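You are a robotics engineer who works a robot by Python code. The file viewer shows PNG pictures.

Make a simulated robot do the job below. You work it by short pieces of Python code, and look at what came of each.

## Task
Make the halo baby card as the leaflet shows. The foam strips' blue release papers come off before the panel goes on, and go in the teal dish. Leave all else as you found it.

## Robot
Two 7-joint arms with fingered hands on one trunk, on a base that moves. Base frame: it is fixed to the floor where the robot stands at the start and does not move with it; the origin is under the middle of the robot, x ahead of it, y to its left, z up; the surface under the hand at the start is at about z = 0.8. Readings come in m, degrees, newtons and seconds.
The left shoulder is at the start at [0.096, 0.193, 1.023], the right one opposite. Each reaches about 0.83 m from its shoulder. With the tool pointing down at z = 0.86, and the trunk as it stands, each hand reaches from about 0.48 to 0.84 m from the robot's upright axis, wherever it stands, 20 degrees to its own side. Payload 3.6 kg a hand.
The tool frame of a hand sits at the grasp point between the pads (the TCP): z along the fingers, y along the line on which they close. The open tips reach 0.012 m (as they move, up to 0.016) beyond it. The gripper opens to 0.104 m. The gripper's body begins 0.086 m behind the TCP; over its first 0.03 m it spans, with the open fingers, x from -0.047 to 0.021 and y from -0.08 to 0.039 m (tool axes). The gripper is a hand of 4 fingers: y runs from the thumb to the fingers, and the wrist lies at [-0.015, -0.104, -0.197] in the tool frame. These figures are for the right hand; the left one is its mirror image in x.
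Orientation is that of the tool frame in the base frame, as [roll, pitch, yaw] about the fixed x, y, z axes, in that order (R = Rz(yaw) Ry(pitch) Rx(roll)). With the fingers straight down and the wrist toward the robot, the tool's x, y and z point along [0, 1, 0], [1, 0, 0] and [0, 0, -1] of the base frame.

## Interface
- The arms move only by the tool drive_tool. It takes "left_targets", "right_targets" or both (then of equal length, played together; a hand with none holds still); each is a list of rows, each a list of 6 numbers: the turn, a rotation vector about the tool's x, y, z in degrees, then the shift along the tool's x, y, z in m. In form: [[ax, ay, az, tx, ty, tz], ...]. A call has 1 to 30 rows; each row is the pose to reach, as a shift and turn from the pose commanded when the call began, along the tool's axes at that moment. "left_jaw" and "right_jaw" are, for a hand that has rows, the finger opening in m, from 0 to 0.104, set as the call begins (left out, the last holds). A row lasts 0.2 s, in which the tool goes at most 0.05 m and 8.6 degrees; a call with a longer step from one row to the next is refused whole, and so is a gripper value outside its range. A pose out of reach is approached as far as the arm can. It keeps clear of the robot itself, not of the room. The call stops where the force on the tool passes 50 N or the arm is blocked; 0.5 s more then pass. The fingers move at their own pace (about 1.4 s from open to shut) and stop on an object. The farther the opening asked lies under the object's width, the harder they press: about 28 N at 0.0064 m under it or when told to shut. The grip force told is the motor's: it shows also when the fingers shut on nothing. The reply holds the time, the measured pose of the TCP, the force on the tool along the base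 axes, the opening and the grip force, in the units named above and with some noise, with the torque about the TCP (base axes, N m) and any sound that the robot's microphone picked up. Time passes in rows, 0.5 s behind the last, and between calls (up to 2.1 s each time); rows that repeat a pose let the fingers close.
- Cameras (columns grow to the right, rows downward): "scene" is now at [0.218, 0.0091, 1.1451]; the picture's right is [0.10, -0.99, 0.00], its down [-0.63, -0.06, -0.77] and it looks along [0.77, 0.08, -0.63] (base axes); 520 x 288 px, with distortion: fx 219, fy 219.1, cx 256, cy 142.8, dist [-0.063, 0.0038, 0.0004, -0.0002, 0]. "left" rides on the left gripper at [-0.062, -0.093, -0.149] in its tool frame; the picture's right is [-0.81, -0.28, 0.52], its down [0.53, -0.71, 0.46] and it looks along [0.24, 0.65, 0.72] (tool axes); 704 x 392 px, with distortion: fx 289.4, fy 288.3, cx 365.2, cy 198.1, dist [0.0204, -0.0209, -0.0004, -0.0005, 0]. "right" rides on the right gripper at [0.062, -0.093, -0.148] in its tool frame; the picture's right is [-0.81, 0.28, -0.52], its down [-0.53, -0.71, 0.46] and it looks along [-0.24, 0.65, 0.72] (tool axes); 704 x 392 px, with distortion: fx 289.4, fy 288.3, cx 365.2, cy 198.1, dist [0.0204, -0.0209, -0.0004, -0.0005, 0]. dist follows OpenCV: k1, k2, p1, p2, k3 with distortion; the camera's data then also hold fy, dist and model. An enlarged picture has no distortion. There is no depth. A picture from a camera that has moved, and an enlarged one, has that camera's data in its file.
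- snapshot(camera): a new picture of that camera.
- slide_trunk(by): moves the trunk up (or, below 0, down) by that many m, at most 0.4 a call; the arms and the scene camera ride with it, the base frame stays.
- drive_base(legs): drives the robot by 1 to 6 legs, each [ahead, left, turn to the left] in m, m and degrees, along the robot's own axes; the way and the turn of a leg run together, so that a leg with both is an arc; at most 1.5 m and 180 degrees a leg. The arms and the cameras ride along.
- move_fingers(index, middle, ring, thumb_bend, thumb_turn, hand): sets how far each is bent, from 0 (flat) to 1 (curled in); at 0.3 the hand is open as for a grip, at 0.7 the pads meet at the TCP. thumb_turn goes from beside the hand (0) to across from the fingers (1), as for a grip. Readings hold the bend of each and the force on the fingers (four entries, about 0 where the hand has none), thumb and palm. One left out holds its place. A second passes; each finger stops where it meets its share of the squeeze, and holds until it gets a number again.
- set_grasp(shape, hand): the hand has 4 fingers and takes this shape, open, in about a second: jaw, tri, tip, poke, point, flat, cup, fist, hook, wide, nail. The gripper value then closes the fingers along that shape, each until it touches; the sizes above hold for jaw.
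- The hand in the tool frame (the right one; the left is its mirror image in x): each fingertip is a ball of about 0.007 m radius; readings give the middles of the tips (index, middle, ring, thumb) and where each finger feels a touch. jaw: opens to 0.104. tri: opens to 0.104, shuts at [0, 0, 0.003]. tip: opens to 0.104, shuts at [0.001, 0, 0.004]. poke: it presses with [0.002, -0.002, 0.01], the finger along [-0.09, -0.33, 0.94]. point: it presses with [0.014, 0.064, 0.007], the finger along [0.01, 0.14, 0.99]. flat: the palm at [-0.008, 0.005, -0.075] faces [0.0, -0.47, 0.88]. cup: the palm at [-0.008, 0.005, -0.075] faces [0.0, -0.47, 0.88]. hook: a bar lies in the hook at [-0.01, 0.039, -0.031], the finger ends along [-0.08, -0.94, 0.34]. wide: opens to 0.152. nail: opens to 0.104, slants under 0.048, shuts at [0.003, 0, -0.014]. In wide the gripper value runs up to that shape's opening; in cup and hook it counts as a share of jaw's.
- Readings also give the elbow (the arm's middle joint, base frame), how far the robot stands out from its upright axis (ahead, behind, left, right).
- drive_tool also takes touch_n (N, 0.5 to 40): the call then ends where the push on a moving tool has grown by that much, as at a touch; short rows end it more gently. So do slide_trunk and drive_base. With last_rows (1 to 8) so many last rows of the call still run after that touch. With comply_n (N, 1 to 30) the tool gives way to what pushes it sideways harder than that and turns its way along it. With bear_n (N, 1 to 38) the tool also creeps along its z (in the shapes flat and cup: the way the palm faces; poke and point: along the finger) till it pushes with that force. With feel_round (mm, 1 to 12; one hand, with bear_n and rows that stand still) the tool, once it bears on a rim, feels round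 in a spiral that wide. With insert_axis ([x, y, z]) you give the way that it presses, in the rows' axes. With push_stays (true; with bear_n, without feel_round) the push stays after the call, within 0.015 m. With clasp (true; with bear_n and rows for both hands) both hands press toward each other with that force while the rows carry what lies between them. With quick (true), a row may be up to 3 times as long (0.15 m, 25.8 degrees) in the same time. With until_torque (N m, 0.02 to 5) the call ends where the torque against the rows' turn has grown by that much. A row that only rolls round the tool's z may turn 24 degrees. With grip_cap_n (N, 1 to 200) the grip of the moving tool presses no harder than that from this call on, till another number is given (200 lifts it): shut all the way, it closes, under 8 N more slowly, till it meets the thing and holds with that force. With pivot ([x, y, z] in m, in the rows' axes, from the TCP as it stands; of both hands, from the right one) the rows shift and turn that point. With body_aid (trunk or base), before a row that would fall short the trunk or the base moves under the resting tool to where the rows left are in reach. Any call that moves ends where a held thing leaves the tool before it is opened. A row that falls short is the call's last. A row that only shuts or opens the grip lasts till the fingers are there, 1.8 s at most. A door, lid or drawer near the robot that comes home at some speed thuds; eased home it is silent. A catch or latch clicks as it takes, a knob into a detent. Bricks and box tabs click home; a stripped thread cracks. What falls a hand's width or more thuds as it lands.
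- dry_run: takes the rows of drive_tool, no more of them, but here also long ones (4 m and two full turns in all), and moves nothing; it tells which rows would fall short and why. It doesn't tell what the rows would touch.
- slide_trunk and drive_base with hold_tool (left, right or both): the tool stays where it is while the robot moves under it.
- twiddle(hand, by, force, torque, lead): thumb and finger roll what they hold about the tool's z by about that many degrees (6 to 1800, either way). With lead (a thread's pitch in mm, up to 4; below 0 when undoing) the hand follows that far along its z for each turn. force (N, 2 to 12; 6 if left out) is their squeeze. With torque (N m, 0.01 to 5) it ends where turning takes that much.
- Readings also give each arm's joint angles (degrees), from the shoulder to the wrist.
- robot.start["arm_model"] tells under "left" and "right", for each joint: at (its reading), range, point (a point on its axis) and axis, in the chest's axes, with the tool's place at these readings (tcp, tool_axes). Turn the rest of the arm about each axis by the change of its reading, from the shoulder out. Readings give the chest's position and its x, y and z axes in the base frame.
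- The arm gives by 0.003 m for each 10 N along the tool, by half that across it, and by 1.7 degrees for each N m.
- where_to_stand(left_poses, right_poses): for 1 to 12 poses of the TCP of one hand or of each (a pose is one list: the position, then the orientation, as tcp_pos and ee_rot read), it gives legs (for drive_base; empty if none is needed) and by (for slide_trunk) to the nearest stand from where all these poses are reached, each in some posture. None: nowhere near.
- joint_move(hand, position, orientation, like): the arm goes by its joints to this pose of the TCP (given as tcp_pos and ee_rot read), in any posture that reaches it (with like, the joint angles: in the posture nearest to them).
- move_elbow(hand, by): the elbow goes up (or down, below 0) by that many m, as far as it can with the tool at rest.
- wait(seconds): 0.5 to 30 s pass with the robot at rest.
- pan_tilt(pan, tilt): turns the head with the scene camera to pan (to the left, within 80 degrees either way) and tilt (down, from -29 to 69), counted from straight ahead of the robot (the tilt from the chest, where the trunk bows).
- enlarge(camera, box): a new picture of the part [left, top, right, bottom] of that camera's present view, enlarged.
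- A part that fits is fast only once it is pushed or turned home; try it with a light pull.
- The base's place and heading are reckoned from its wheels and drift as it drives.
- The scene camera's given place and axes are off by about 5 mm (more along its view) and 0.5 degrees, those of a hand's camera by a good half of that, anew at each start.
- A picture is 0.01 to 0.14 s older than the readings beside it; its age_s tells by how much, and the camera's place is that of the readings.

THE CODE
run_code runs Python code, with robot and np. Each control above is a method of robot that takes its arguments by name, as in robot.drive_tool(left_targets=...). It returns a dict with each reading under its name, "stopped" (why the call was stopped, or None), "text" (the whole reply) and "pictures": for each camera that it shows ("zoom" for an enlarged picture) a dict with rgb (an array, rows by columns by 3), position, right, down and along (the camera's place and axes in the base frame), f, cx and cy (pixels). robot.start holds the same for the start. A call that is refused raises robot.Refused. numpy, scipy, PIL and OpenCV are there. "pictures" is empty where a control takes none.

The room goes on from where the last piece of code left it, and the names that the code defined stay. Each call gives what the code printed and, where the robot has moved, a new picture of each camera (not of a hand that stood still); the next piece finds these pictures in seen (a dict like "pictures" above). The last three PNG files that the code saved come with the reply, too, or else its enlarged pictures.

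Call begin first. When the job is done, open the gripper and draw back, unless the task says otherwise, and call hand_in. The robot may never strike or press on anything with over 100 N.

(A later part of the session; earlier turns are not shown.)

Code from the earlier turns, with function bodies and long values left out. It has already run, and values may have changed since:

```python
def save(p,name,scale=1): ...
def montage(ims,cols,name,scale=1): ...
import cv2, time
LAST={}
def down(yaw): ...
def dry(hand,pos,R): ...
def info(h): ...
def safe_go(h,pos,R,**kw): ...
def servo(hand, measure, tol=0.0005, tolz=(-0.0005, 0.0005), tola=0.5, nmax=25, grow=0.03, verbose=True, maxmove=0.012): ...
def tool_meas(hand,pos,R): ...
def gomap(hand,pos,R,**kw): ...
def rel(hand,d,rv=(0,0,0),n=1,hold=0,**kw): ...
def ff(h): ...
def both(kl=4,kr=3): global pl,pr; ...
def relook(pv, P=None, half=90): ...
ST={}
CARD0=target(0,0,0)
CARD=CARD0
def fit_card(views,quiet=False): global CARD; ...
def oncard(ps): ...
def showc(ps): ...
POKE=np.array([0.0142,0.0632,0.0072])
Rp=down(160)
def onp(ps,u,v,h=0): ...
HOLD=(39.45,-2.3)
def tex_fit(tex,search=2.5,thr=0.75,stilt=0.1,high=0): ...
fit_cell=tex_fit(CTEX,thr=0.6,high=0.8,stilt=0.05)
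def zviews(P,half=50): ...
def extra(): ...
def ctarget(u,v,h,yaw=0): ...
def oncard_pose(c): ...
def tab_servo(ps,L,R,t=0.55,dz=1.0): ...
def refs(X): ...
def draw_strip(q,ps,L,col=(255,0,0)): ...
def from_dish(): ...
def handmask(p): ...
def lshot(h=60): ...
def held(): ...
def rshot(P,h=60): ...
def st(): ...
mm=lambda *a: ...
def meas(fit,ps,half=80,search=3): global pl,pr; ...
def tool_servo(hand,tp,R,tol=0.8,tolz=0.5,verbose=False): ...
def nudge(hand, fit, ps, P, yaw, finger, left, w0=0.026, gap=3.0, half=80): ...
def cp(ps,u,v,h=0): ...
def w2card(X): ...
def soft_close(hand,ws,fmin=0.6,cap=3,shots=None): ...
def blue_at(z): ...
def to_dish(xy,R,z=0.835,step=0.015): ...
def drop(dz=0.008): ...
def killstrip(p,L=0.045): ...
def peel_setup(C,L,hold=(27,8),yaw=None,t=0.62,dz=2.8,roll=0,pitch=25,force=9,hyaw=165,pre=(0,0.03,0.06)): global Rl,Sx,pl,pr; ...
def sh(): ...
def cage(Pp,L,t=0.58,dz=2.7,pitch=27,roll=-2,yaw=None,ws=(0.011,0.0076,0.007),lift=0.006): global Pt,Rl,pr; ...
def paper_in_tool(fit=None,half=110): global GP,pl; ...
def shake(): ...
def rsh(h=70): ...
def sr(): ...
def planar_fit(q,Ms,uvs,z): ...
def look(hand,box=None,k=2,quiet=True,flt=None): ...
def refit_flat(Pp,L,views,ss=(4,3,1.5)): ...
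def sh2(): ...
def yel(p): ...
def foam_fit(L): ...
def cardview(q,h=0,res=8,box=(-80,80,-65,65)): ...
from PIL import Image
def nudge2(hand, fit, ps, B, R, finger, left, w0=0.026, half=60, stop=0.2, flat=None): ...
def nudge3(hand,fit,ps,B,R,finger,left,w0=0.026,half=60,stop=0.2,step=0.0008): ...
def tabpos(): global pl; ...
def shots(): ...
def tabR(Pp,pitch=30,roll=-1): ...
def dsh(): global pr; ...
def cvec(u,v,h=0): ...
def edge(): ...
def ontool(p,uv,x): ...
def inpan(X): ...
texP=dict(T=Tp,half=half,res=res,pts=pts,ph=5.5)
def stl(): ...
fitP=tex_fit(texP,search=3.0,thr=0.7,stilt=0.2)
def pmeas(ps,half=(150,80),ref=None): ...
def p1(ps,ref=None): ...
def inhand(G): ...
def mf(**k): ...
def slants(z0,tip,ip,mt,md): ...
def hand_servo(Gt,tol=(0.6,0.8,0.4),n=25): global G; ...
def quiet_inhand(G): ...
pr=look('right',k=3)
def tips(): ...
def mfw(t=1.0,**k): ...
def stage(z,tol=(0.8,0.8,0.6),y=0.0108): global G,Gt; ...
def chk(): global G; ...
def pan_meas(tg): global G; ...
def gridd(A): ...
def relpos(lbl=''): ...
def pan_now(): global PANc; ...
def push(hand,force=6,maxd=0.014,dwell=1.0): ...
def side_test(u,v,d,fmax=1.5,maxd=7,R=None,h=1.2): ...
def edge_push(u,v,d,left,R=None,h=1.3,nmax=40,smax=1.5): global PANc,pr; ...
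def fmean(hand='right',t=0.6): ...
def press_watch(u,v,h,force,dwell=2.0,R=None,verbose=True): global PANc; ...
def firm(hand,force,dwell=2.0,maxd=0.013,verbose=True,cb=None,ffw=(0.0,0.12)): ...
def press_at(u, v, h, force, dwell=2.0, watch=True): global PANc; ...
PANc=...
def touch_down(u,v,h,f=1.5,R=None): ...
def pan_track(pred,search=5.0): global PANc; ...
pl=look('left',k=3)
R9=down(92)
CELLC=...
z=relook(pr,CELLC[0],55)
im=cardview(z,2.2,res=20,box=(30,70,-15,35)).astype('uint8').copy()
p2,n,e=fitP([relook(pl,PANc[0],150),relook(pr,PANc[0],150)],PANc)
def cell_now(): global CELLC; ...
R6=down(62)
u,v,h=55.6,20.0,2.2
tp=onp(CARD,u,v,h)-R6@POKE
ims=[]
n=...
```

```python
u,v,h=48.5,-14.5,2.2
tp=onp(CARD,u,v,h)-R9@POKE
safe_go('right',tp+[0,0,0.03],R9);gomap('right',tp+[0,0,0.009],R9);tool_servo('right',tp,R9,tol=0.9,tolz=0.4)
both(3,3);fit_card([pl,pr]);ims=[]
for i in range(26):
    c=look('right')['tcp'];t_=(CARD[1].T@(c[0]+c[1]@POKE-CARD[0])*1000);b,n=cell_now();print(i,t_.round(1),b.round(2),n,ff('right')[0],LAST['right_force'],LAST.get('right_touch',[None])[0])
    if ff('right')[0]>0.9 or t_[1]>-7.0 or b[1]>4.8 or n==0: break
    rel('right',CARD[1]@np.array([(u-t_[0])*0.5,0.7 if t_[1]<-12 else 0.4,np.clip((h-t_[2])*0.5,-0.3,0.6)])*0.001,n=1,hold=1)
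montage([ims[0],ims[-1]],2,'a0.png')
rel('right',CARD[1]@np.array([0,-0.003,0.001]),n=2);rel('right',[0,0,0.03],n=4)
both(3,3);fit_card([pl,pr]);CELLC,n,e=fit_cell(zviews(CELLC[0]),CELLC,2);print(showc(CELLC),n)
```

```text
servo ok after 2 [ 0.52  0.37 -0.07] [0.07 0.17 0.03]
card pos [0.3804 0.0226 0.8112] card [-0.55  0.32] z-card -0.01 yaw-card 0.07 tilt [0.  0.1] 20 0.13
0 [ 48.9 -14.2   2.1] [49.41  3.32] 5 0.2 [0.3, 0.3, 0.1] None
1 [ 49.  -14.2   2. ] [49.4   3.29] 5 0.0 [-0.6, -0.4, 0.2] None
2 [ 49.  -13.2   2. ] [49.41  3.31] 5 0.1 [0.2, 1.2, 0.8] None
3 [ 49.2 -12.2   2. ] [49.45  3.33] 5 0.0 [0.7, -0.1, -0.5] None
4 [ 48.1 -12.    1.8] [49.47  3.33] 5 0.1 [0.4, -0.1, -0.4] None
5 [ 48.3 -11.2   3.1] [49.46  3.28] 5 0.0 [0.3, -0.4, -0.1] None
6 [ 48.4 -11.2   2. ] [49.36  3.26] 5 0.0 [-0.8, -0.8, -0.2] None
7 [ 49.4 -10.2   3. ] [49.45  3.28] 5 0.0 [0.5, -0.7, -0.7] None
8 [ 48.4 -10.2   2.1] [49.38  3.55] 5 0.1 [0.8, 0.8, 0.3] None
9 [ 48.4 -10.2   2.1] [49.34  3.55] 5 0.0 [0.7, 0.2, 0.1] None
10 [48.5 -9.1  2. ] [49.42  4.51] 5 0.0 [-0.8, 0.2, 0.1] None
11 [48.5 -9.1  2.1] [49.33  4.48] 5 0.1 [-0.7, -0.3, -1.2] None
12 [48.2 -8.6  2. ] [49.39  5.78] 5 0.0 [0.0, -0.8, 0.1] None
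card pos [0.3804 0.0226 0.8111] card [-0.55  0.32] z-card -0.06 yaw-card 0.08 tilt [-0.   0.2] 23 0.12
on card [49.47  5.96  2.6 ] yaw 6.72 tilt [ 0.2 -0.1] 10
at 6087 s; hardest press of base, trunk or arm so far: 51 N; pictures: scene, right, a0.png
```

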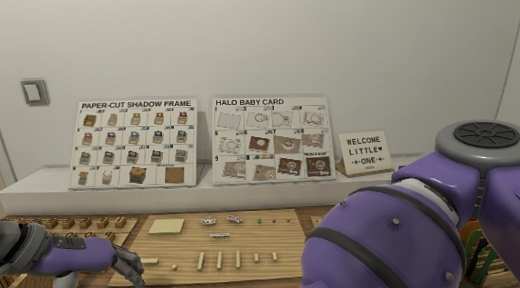

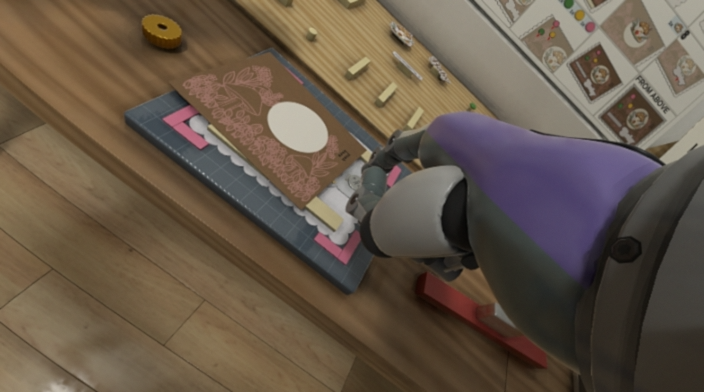

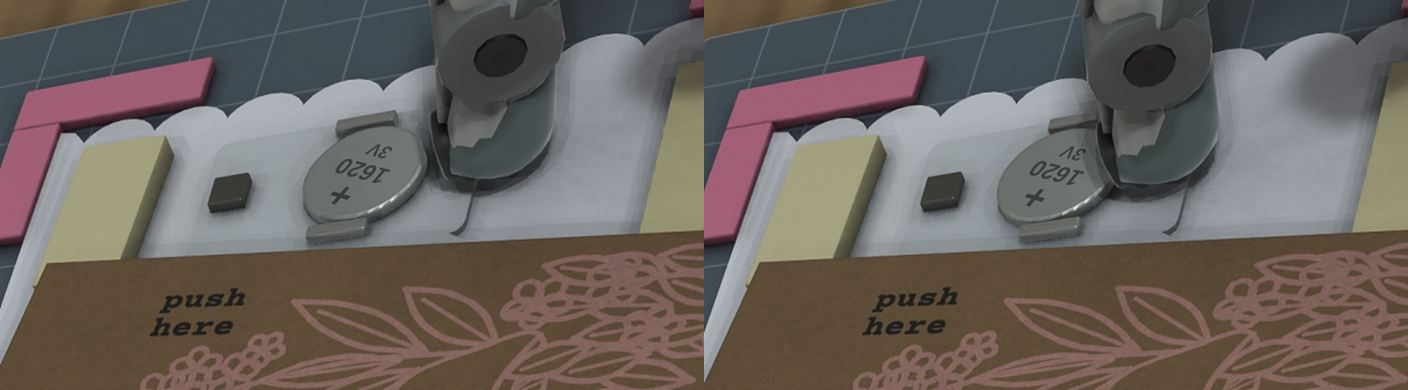

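```python
safe_go('right',[0.36,-0.09,0.86],down(150))
tp=CELLC[0]+[0,0,0.005]-Rp@(POKE+[0.0005,0.001,0])
gomap('right',tp+[0,0,0.012],Rp);gomap('right',tp,Rp);servo('right',tool_meas('right',tp,Rp),tol=0.001,tolz=(-0.002,0.002),tola=1,verbose=False)
r=rel('right',[0,0,-0.010],n=10,touch_n=1.5);print(extra())
for k in range(10):
    f=fmean('right',1.0);print(f,extra())
    if f[2]>6.5: break
    lat=np.clip(f[:2]*0.0002,-0.0004,0.0004);rel('right',[lat[0],lat[1]-0.0001,-0.001],n=1,hold=1);print('   ',extra())
print(LAST['text'])
for k in range(8):
    if f[2]<0.7: break
    lat=np.clip(f[:2]*0.0002,-0.0004,0.0004);rel('right',[lat[0],lat[1]+0.0002,0.002],n=2);f=fmean('right',0.5);print('up',f,extra())
rel('right',[0,0,0.03],n=4)
both(3,3);fit_card([pl,pr]);CELLC,n,e=fit_cell(zviews(CELLC[0]),CELLC,2);print(showc(CELLC),n);montage(zviews(CELLC[0],50),2,'a0.png')
```

```text
servo ok after 0 [ 0.33 -0.11  0.08] [ 0.18 -0.12  0.21]
['heard: snap']
[ 0.15 -0.64  2.18] []
    []
[ 0.12 -1.38  2.76] []
    []
[ 0.42 -0.4   3.95] []
    []
[-0.02 -0.06  5.04] []
    []
[0.13 0.06 6.05] []
    []
[ 0.14 -0.08  6.46] []
    []
[-1.08 -0.32  7.94] []
clock: 6113.9
left_tcp_pos: [0.3987, 0.1827, 0.8943]
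left_ee_rot: [-179.9, -0.1, 34.9]
left_force: [0.5, 0.2, 0.1]
left_mean force: [0.05, 0.13, -0.03]
left_torque: [0.0, -0.02, 0.01]
left_grip_width: 0.0964
left_grip_force: 0.0
left_shape: jaw
left_bend: [0.3, 0.3, 0.3, 0.34, 0.97]
left_finger forces: [0.0, 0.0, 0.0, 0.0, 0.0, 0.0]
left_fingertips: [[-0.0058, 0.0591, 0.0034], [0.0118, 0.0602, 0.0039], [0.0286, 0.0595, 0.0007], [0.0001, -0.0594, 0.0013]]
left_joint angles: [144.7, 66.8, -112.4, 116.8, 101.4, -47.1, -9.5]
left_elbow: [0.1398, 0.4704, 1.1199]
right_tcp_pos: [0.3737, -0.0922, 0.819]
right_ee_rot: [178.8, -0.2, 160.4]
right_force: [-1.2, -0.7, 8.8]
right_mean force: [-1.08, -0.32, 7.94]
right_torque: [0.51, -0.05, 0.1]
right_grip_width: 0.0961
right_grip_force: 0.1
right_shape: point
right_bend: [0.29, 1.0, 1.0, 0.98, 0.87]
right_finger forces: [7.7, 0.0, 0.0, 0.0, 0.0, 0.0]
right_fingertips: [[0.0141, 0.0617, 0.0003], [-0.0087, -0.0071, -0.0569], [-0.0247, -0.0104, -0.0628], [0.0169, 0.0308, -0.0265]]
right_touch: [[0.0163, 0.0655, 0.0053], -, -, -]
right_joint angles: [137.4, 53.4, -119.3, 118.1, 97.2, -32.4, -13.0]
right_elbow: [0.204, -0.4282, 1.113]
trunk travel left (down, up): [-0.308, 0.228]
robot x, y, heading: [-0.0882, 0.0001, 0.0]
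stands out: [0.557, 0.283, 0.54, 0.501]
chest position: [-0.0195, -0.0003, 1.0895]
chest axes: [[0.8307, 0.0022, -0.5567], [-0.0027, 1.0, 0.0], [0.5567, 0.0015, 0.8307]]
head pan, tilt: [-12.0, 18.1]
hardest press of base, trunk or arm so far: 51 N
stops so far: 1
up [-1.36  0.18  5.23] []
up [-0.25  0.56  3.5 ] []
up [-0.03  0.56  1.57] []
up [-0.25  0.26 -0.37] []
card pos [0.38   0.0216 0.8112] card [0.43 0.11] z-card -0.04 yaw-card 0.07 tilt [0.1 0.1] 26 0.16
on card [49.8   5.17  2.82] yaw 6.87 tilt [ 0.1 -0.1] 10
at 6137 s; hardest press of base, trunk or arm so far: 51 N; pictures: scene, right, a0.png
```

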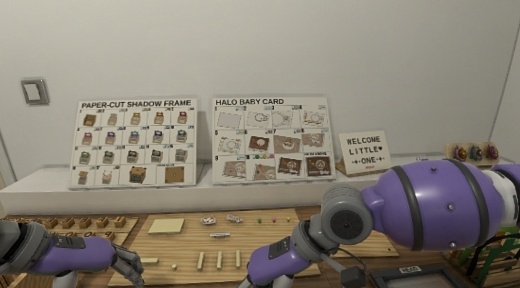

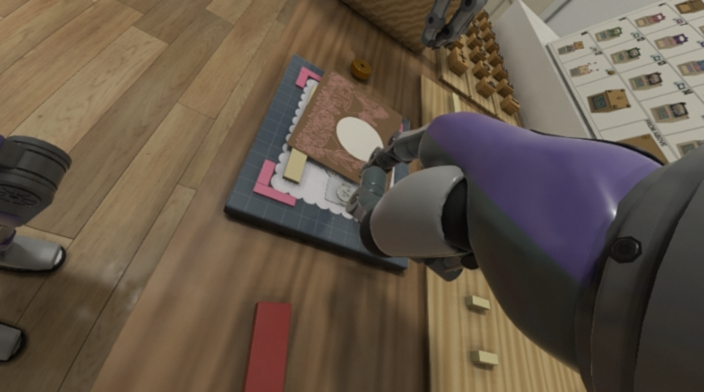

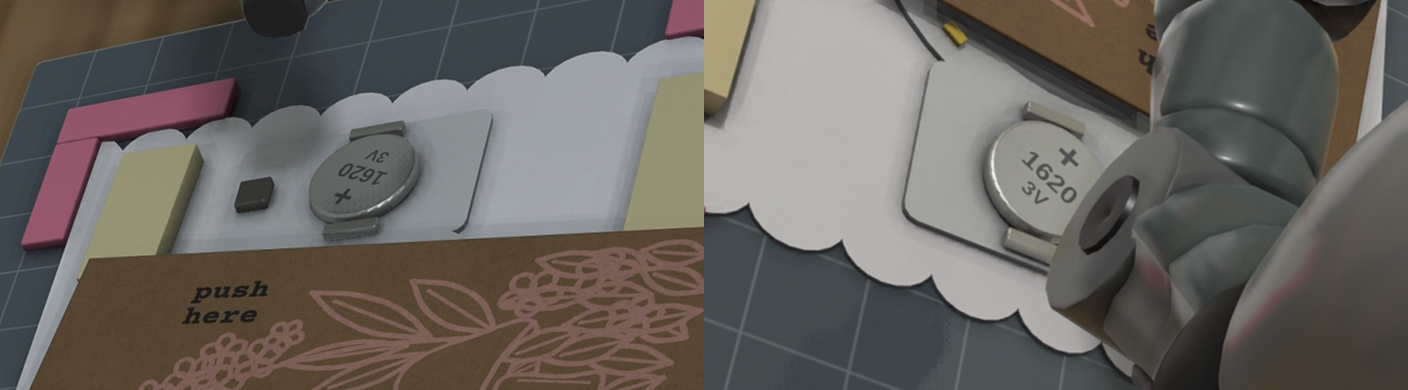

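```python
both(3,3);fit_card([pl,pr],quiet=True);A0=cardview(relook(pl,CARD[0],140),4.0)
side_test(39,-57,(0,1),fmax=1.0,maxd=6.5,h=1.7)
side_test(-41,-57,(0,1),fmax=1.0,maxd=6.0,h=1.7)
safe_go('right',[0.39,-0.12,0.865],down(150))
both(4,4);fit_card([pl,pr]);vs=[relook(pl,CARD[0],140),relook(pr,CARD[0],140)];p2,n,e=fitP(vs,PANc);print(oncard(p2),n);PANc=p2
Image.fromarray(np.vstack([gridd(A0)[740:1000],gridd(cardview(vs[0],4.0))[740:1000]])).save('a0.png')
```

```text
servo ok after 2 [ 0.81  0.26 -0.4 ] [ 0.03  0.02 -0.15]
0 [ 39.8 -56.6   1.3] 0.1 [0.8, 0.0, 0.0] None
1 [ 39.7 -56.7   2.3] 0.0 [-0.1, 0.6, -0.9] None
2 [ 39.8 -56.7   2.3] 0.0 [0.3, -0.1, -0.6] None
3 [ 38.3 -55.4   1.8] 0.1 [0.3, 0.9, -0.1] None
4 [ 38.4 -54.4   1.8] 0.0 [0.2, -0.5, -0.5] None
5 [ 38.7 -53.2   1.9] 0.1 [0.0, 0.4, 0.1] None
6 [ 38.7 -53.2   1.9] 0.3 [0.6, -1.2, 0.4] None
7 [ 38.4 -52.4   1.8] 0.5 [0.0, -0.2, 0.4] [0.009, 0.0642, 0.0026]
8 [ 38.7 -52.3   2. ] 0.8 [-0.8, -0.6, 0.5] [0.0091, 0.064, 0.0031]
9 [ 40.  -52.2   2.8] 1.2 [-0.5, 0.7, 0.5] [0.0102, 0.0643, 0.0045]
right t=6220.7 pos=[0.3206, 0.0085, 0.8465] rot=[-179.9, -0.1, 159.9] F=[0.1, -0.5, -0.7] w=0.0 gf=0.0 ff=[0.0, 0.0, 0.0, 0.0, 0.0, 0.0]
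   err [ 0.0002  0.0033 -0.0034]
right t=6221.9 pos=[0.3191, 0.0026, 0.83] rot=[-180.0, 0.2, 160.2] F=[-0.1, 0.1, 0.8] w=0.0 gf=0.0 ff=[0.0, 0.0, 0.0, 0.1, 0.1, 0.0]
   err [-0.0013 -0.0026  0.0011]
servo ok after 2 [0.2  0.45 0.27] [ 0.03 -0.09  0.19]
0 [-40.8 -56.8   2. ] 0.0 [0.2, -0.9, -0.4] None
1 [-40.7 -55.2   1.9] 0.1 [-1.1, 0.5, 0.0] None
2 [-40.6 -54.3   2. ] 0.1 [-0.4, -0.2, -0.2] None
3 [-40.6 -54.3   2. ] 0.1 [0.3, 0.6, 0.7] None
4 [-41.4 -53.    2.7] 0.6 [-0.9, -0.3, -0.2] [0.0094, 0.0636, 0.0032]
5 [-41.7 -52.2   2.5] 0.6 [-0.6, -0.8, 0.0] [0.009, 0.0644, 0.0042]
6 [-41.7 -52.2   2.3] 2.0 [-1.4, 0.0, 1.9] [0.0101, 0.0661, 0.0037]
card pos [0.3803 0.0217 0.8111] card [0.35 0.4 ] z-card -0.08 yaw-card 0.07 tilt [0. 0.] 30 0.19
(array([-29.0965,   3.1359,   4.7585]), np.float64(-6.119096761490969)) 66
at 6301 s; hardest press of base, trunk or arm so far: 51 N; pictures: scene, right, a0.png
```

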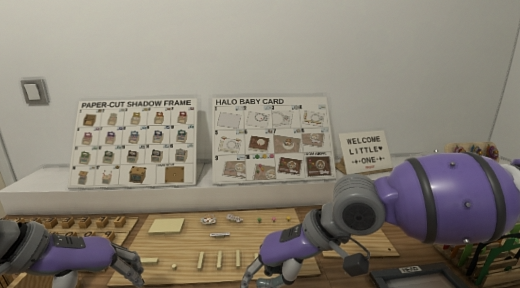

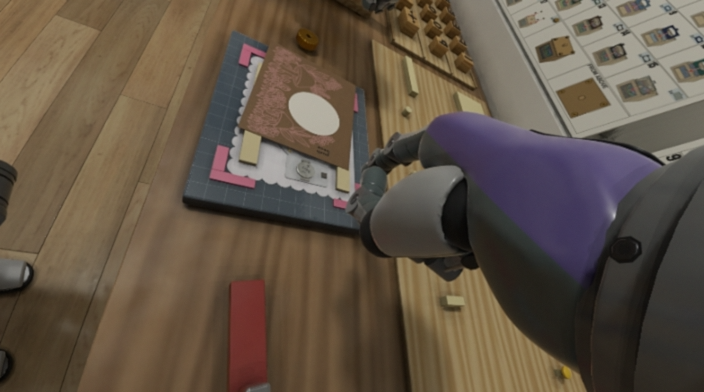

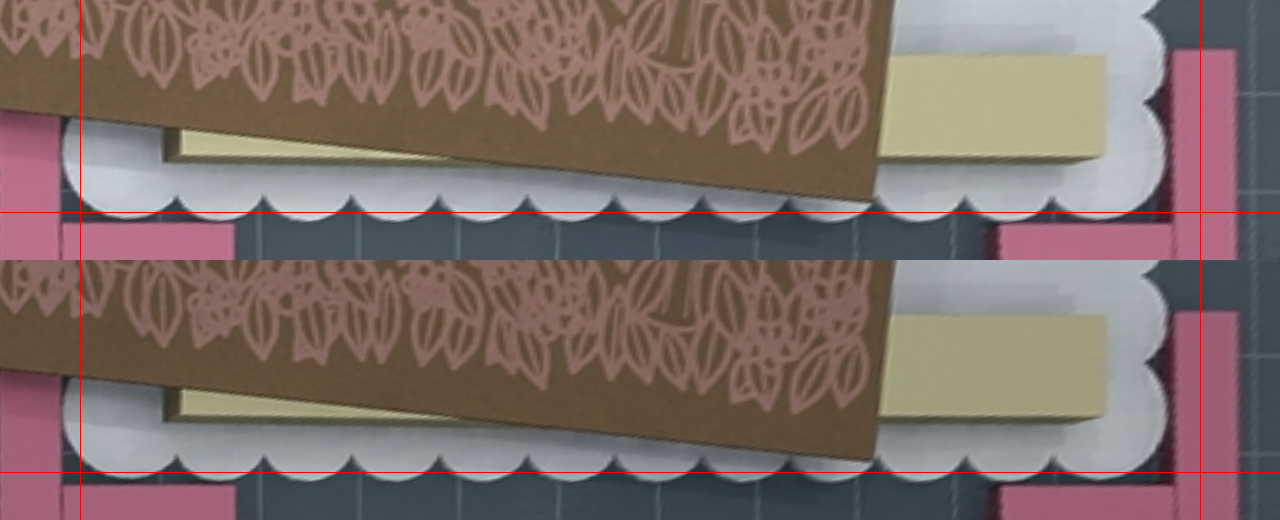

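```python
R12=down(125)
print(dry('right',onp(CARD,-104,-11,1.6)-R12@POKE,R12).split('\n')[0])
edge_push(-104,-11,(1,0),lambda o:3.0-o[0],R=R12,h=1.7,smax=2.5)
print(extra())
```

```text
every row is in reach
right t=6305.0 pos=[0.3403, 0.0774, 0.8473] rot=[-179.6, 0.3, 124.8] F=[0.5, 0.1, -0.2] w=0.0004 gf=0.0 ff=[0.1, 0.0, 0.1, 0.0, 0.0, 0.0]
   err [ 0.0014 -0.0009 -0.0027]
servo ok after 3 [ 0.28 -0.04 -0.01] [ 0.03  0.01 -0.05]
card: too few points 0
start card [ 0.35  0.4  -0.08] panel on card [-29.2    3.19   4.69] -6.09 13 0.0
card: too few points 0
Traceback (most recent call last):
  File "code347", line 3, in <module>
    edge_push(-104,-11,(1,0),lambda o:3.0-o[0],R=R12,h=1.7,smax=2.5)
    ~~~~~~~~~^^^^^^^^^^^^^^^^^^^^^^^^^^^^^^^^^^^^^^^^^^^^^^^^^^^^^^^
  File "code320", line 10, in edge_push
    b=now()-o0
      ~~~^^
  File "code320", line 9, in now
    fit_card([relook(pl,CARD[0],130)],quiet=True);return pan_now()
                                                         ~~~~~~~^^
  File "code310", line 4, in pan_now
    if n<6: raise RuntimeError('panel lost')
            ^^^^^^^^^^^^^^^^^^^^^^^^^^^^^^^^
RuntimeError: panel lost
at 6357 s; hardest press of base, trunk or arm so far: 51 N; pictures: scene, right, 16833_zoom.png, 16834_zoom.png, 16835_zoom.png
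```

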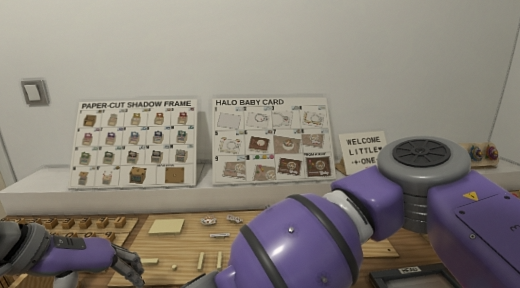

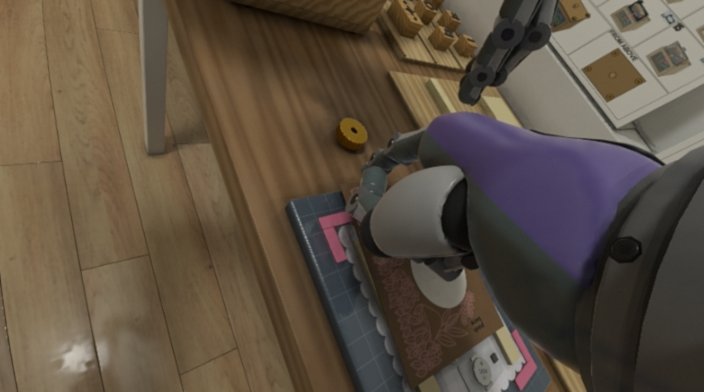

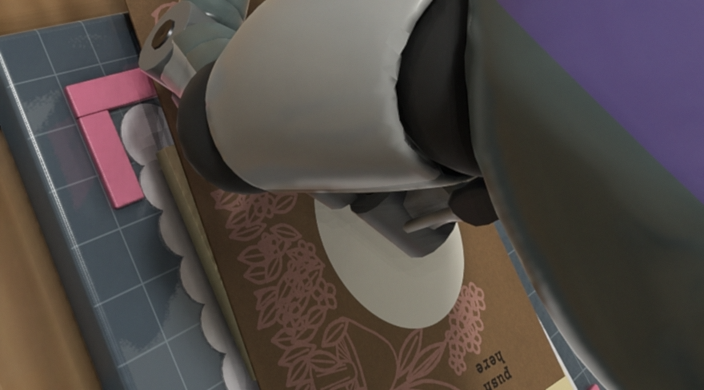

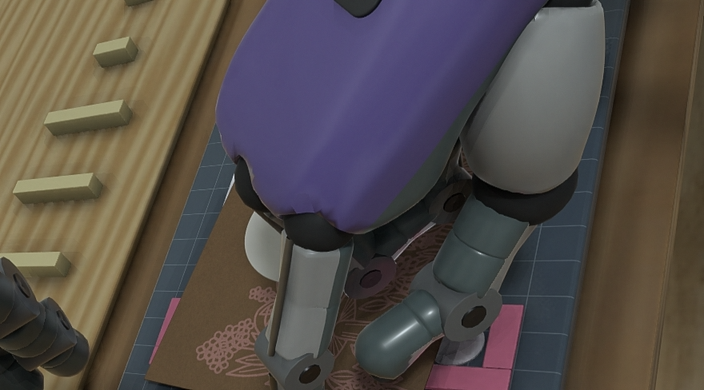

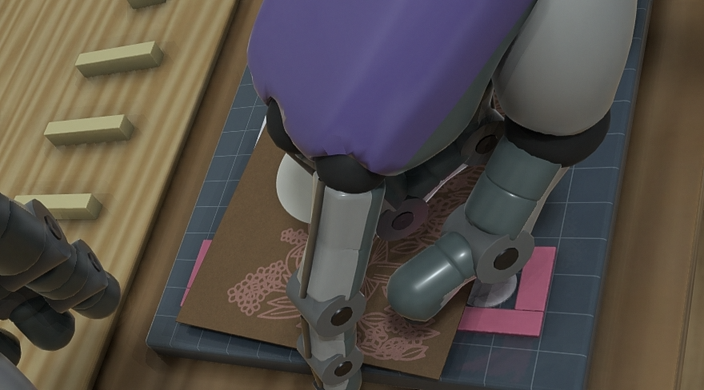

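```python
v,h=-11,1.7
for i in range(40):
    c=look('right')['tcp'];t_=(CARD[1].T@(c[0]+c[1]@POKE-CARD[0])*1000);print(i,t_.round(1),ff('right')[0],extra())
    if ff('right')[0]>1.0 or t_[0]>-64.5: break
    s=np.clip((-69-t_[0])*0.6,0.6,3.0)
    rel('right',CARD[1]@np.array([s,(v-t_[1])*0.4,np.clip((h-t_[2])*0.5,-0.4,0.6)])*0.001,n=1,hold=1)
rel('right',CARD[1]@np.array([-0.003,0,0.001]),n=2);rel('right',[0,0,0.035],n=4)
safe_go('right',[0.39,-0.12,0.865],down(150))
both(4,4);fit_card([pl,pr]);vs=[relook(pl,CARD[0],140),relook(pr,CARD[0],140)]
p2,n,e=tex_fit(texP,search=8.0,thr=0.7,stilt=0.05)(vs,ctarget(2.5,4,4.8,0));p2,n,e=fitP(vs,p2,1.5);print(oncard(p2),n);PANc=p2
Image.fromarray(gridd(cardview(vs[0],4.0))).save('a0.png')
```

```text
0 [-103.7  -11.     1.7] 0.0 []
1 [-100.7  -11.2    1.7] 0.0 []
2 [-97.7 -11.5   1.7] 0.0 []
3 [-94.7 -11.6   1.5] 0.0 []
4 [-92.9 -11.7   1.4] 0.1 []
5 [-88.4 -10.2   0.8] 0.2 []
6 [-86.  -10.8   0.9] 0.0 []
7 [-83.  -11.    0.9] 0.0 []
8 [-79.8 -10.4   1.9] 0.1 []
9 [-76.9 -10.7   2.4] 0.1 []
10 [-74.5 -11.    1.4] 0.0 []
11 [-70.5 -10.2   1.5] 0.2 []
12 [-69.5 -10.3   2.4] 0.0 []
13 [-69.5 -10.3   1.5] 0.1 []
14 [-68.6 -10.4   1.5] 0.2 []
15 [-67.5 -11.8   2. ] 0.4 []
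16 [-67.4 -11.8   2.3] 1.2 []
card pos [0.3803 0.0216 0.8111] card [0.45 0.33] z-card -0.09 yaw-card -0.02 tilt [-0.1 -0. ] 28 0.26
(array([2.9982, 7.5076, 4.782 ]), np.float64(1.77976675049229)) 70
at 6469 s; hardest press of base, trunk or arm so far: 51 N; pictures: scene, right, a0.png
```

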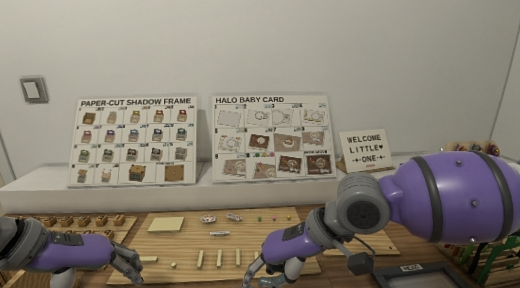

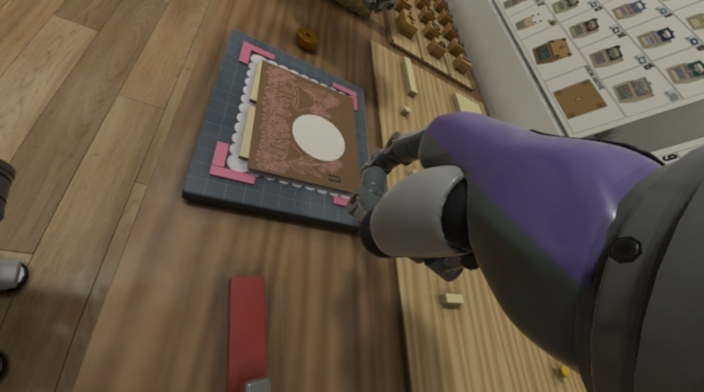

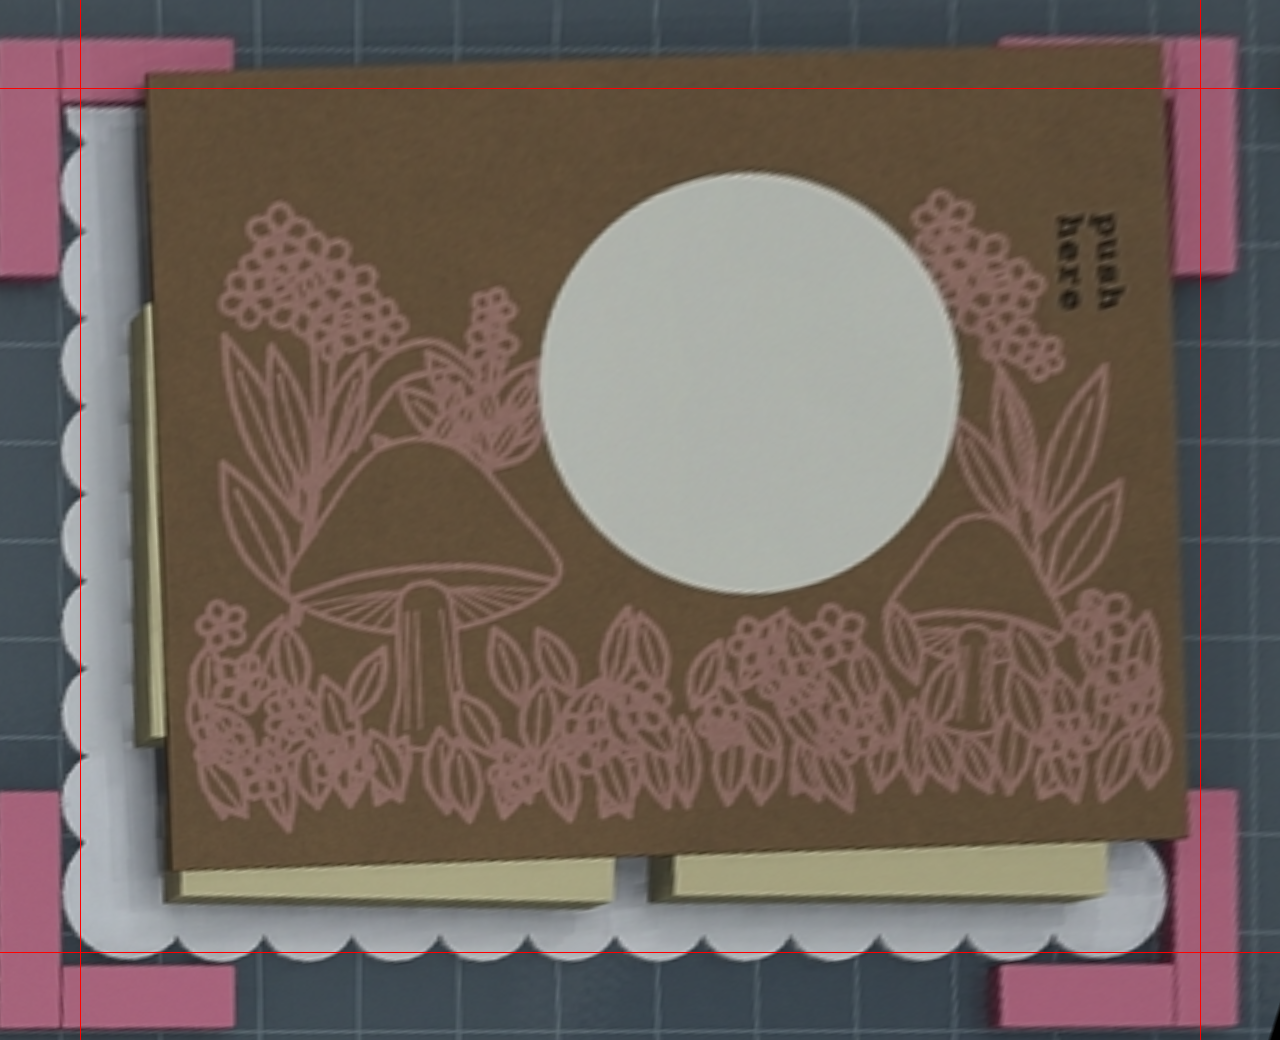

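```python
edge_push(15,68,(0,-1),lambda o:o[1]-0.1,h=1.6)
o=oncard(PANc);lev=np.clip(-o[1]/(0.02*max(o[0][0],0.8)),-20,20);print('lever',lev)
if o[0][0]>0.6: edge_push(63.35+o[0][0]+10,o[0][1]+lev,(-1,0),lambda o:o[0]-0.1,h=1.6)
```

```text
right t=6471.9 pos=[0.4407, -0.0668, 0.8496] rot=[-179.6, 0.0, 159.7] F=[-0.4, -0.3, -0.2] w=0.0959 gf=0.1 ff=[0.0, 0.0, 0.1, 0.0, 0.1, 0.0]
   err [ 0.0032 -0.0005 -0.0003]
servo ok after 0 [ 0.34 -0.28  0.12] [ 0.07 -0.05  0.18]
start card [ 0.41  0.3  -0.08] panel on card [3.   7.53 4.76] 1.78 66 0.1
0 [15.6 67.6  1.8] [3.03 7.54 1.78] 7.44 0.1
1 [15.4 66.1  1.9] [2.98 7.56 1.79] 7.46 0.0
2 [15.3 65.1  1.9] [3.03 7.55 1.78] 7.45 0.1
3 [15.2 64.1  0.9] [3.   7.55 1.79] 7.45 0.0
4 [15.  62.2  1.8] [2.8  6.13 1.28] 6.03 0.0
5 [15.  61.1  1.9] [2.7  5.36 1.1 ] 5.26 0.1
6 [14.8 59.2  0.9] [2.37 3.35 0.5 ] 3.25 0.1
7 [14.8 58.2  1. ] [2.17 2.38 0.33] 2.28 0.1
8 [14.7 57.2  2.1] [2.14 1.72 0.12] 1.62 0.0
9 [15.7 57.1  2.1] [2.11 1.71 0.12] 1.61 0.1
10 [15.6 56.2  2. ] [ 2.    0.77 -0.1 ] 0.67 0.1
11 [15.7 56.2  2.1] [ 2.03  0.77 -0.11] 0.67 0.0
12 [14.7 56.3  1.1] [ 2.02  0.69 -0.1 ] 0.59 0.2
13 [14.4 55.4  2.1] [ 1.89 -0.01 -0.25] -0.11 0.0
after card [-0.02 -0.12  0.27] panel on card [2.13 0.08 4.45] -0.26 69 0.0
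lever 6.145638358556837
servo ok after 2 [0.27 0.64 0.45] [ 0.1  -0.09 -0.29]
start card [-0.08 -0.19  0.34] panel on card [2.22 0.19 4.31] -0.25 68 0.1
0 [75.8  7.4  2. ] [ 2.32  0.19 -0.26] 2.22 0.1
1 [74.9  5.4  2.1] [ 2.35  0.25 -0.24] 2.25 0.0
2 [73.9  5.6  2. ] [ 2.38  0.27 -0.23] 2.28 0.0
3 [73.8  5.6  1.9] [ 2.37  0.28 -0.23] 2.27 0.0
4 [73.8  6.6  0.8] [ 2.4   0.25 -0.22] 2.3 0.0
5 [72.   6.8  1.9] [ 2.43  0.31 -0.2 ] 2.33 0.1
6 [72.1  5.8  2.1] [ 2.4   0.35 -0.21] 2.3 0.1
7 [70.8  5.9  1.8] [ 2.41  0.38 -0.18] 2.31 0.0
8 [70.4  6.1  1.4] [ 1.54  0.41 -0.11] 1.44 0.0
9 [69.5  6.2  1.4] [ 1.11  0.48 -0.03] 1.01 0.0
10 [70.   7.2  1.7] [ 1.15  0.48 -0.04] 1.05 0.1
11 [68.4  6.4  0.9] [ 0.21  0.39 -0.14] 0.11 0.0
after card [ 0.23  0.52 -0.32] panel on card [-0.53 -0.68  4.95] -0.54 67 0.0
at 6770 s; hardest press of base, trunk or arm so far: 51 N; pictures: scene, right, 17444_zoom.png, 17445_zoom.png, 17446_zoom.png
```

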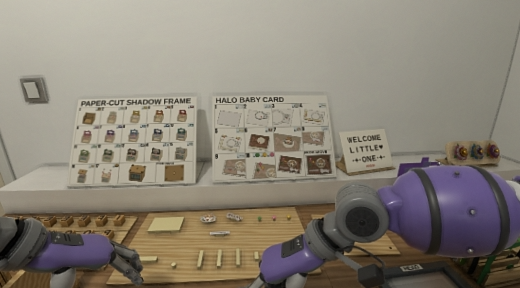

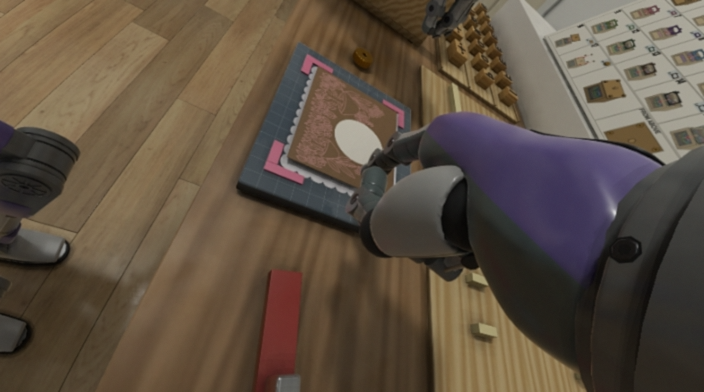

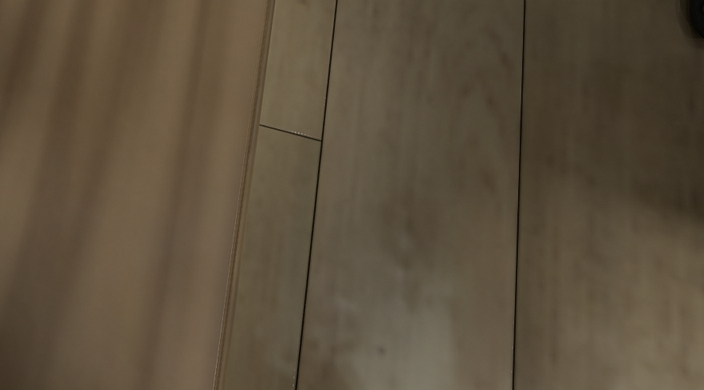

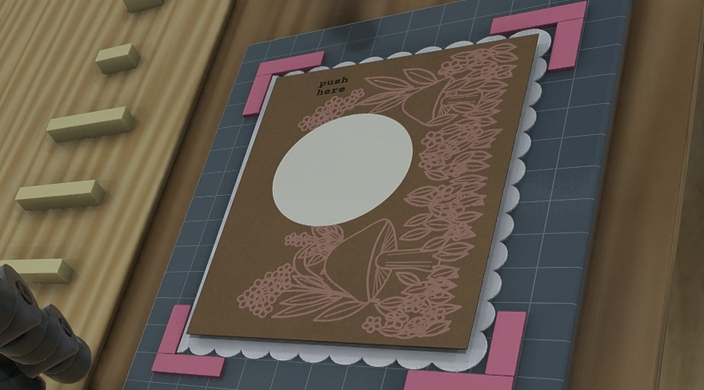

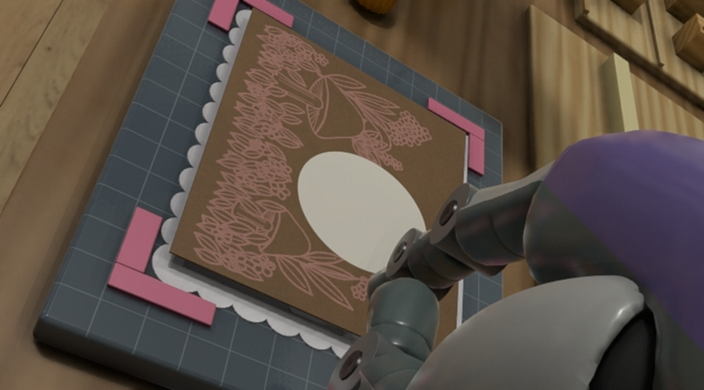

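```python
def light_press(u,v,h,force,dwell=1.5,R=None):
    R=Rp if R is None else R
    tp=onp(CARD,u,v,h)+[0,0,0.004]-R@(POKE+[0.0005,0.001,0])
    gomap('right',tp+[0,0,0.015],R);gomap('right',tp,R)
    servo('right',tool_meas('right',tp,R),tol=0.0012,tolz=(-0.0015,0.002),tola=1,verbose=False)
    rel('right',[0,0,-0.010],n=14,touch_n=1.2);log=extra()
    for k in range(14):
        f=fmean('right',0.6);log+=[np.round(f,1).tolist()]+extra()
        if f[2]>0.85*force: break
        rel('right',[0,-0.0001,-min(0.0015,max(0.0007,(force-f[2])/1800))],n=1,hold=1);log+=extra()
    f=fmean('right',dwell);log+=['held',np.round(f,1).tolist()]+extra()
    d=f[2]/1200+0.002
    rel('right',[0,0.12*f[2]/1200,d],n=3);log+=extra();rel('right',[0,0,0.02],n=3);log+=extra();print(log)
def where():
    global PANc
    safe_go('right',[0.39,-0.13,0.865],down(150))
    both(4,4);fit_card([pl,pr],quiet=True);vs=[relook(pl,CARD[0],140),relook(pr,CARD[0],140)];fit_card(vs,quiet=True)
    p2,n,e=tex_fit(texP,search=4.0,thr=0.7,stilt=0.05)(vs,PANc);p2,n,e=fitP(vs,p2,1.5);o=oncard(p2);PANc=p2;ST['vs']=vs
    print('card',(CARD0[1].T@(CARD[0]-CARD0[0])*1000).round(2),'panel',o[0].round(2),round(o[1],2),n);return np.r_[o[0][:2],o[1]]
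o=where()
light_press(0,0,4.8,3.5)
o=where()
```

```text
right t=6773.2 pos=[0.3935, -0.1296, 0.865] rot=[-179.7, -0.1, 150.0] F=[-0.2, 0.8, 0.3] w=0.0959 gf=0.1 ff=[0.1, 0.1, 0.0, 0.1, 0.1, 0.0]
   err [0.0035 0.0004 0.    ]
card [ 0.24  0.42 -0.16] panel [-0.52 -0.58  4.89] -0.55 70
servo ok after 1 [-0.61 -0.25  1.47] [-0.1  -0.16  0.31]
[[-0.2, 0.1, 0.8], [-0.4, -0.2, 2.7], [-0.5, -0.3, 3.5], 'held', [-0.9, -0.6, 4.2]]
right t=6824.8 pos=[0.3874, -0.1319, 0.8628] rot=[179.8, -0.8, 149.8] F=[0.7, 1.0, 0.1] w=0.0 gf=0.1 ff=[0.1, 0.0, 0.0, 0.1, 0.1, 0.1]
   err [-0.0026 -0.0019 -0.0022]
card [-0.62  0.48 -0.19] panel [-0.61 -0.48  4.87] -0.55 70
at 6850 s; hardest press of base, trunk or arm so far: 51 N; pictures: scene, right, 17543_zoom.png, 17544_zoom.png, 17545_zoom.png
```

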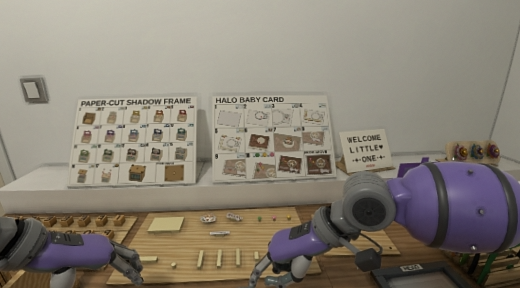

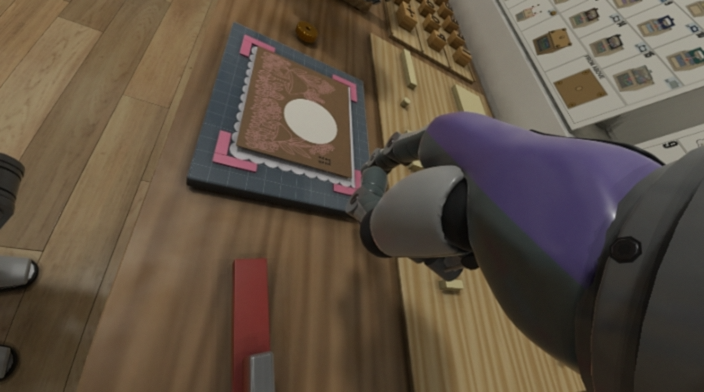

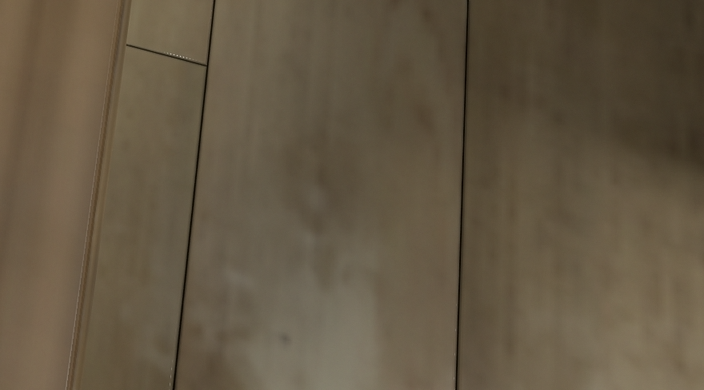

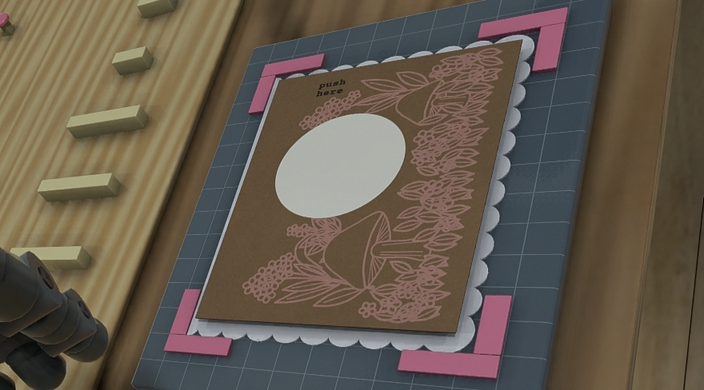

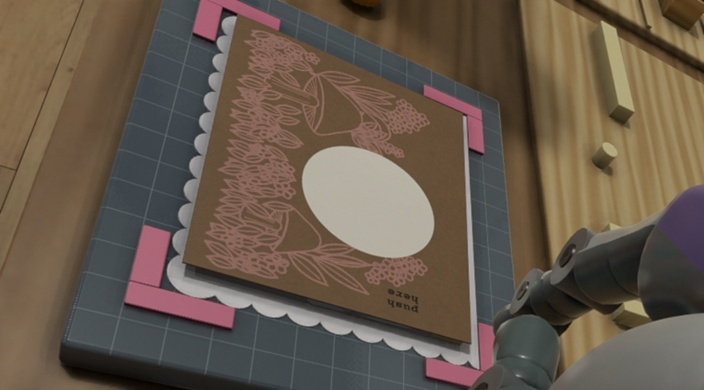

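```python
edge_push(24,-60.5,(0,1),lambda o:0.55-o[1],smax=0.6,h=1.7)
```

```text
servo ok after 1 [ 0.96 -0.16 -0.18] [ 0.21  0.33 -0.01]
start card [-0.67  0.33 -0.22] panel on card [-0.5  -0.26  4.74] -0.5 38 0.0
card: too few points 4
0 [ 25.1 -60.5   1.5] [-0.51 -0.29 -0.5 ] 0.84 0.0
card: too few points 4
1 [ 23.9 -59.4   1.3] [-0.54 -0.3  -0.51] 0.85 0.0
card: too few points 4
2 [ 23.8 -59.3   1.2] [-0.54 -0.31 -0.51] 0.86 0.1
3 [ 25.1 -59.3   2.2] [-0.52 -0.2  -0.39] 0.75 0.0
4 [ 25.5 -58.1   2.1] [-0.4  -0.05 -0.31] 0.6 0.0
card: too few points 4
5 [ 23.2 -57.9   0.8] [-0.46 -0.08 -0.32] 0.63 0.1
card: too few points 4
6 [ 23.2 -57.9   0.8] [-0.46 -0.09 -0.32] 0.64 0.1
7 [ 23.7 -57.    1.7] [-0.38  0.42 -0.06] 0.13 0.0
after card [-0.5   0.23 -0.22] panel on card [-0.66  0.31  4.71] -0.17 36 0.2
at 6962 s; hardest press of base, trunk or arm so far: 51 N; pictures: scene, right, 17712_zoom.png, 17713_zoom.png, 17714_zoom.png
```

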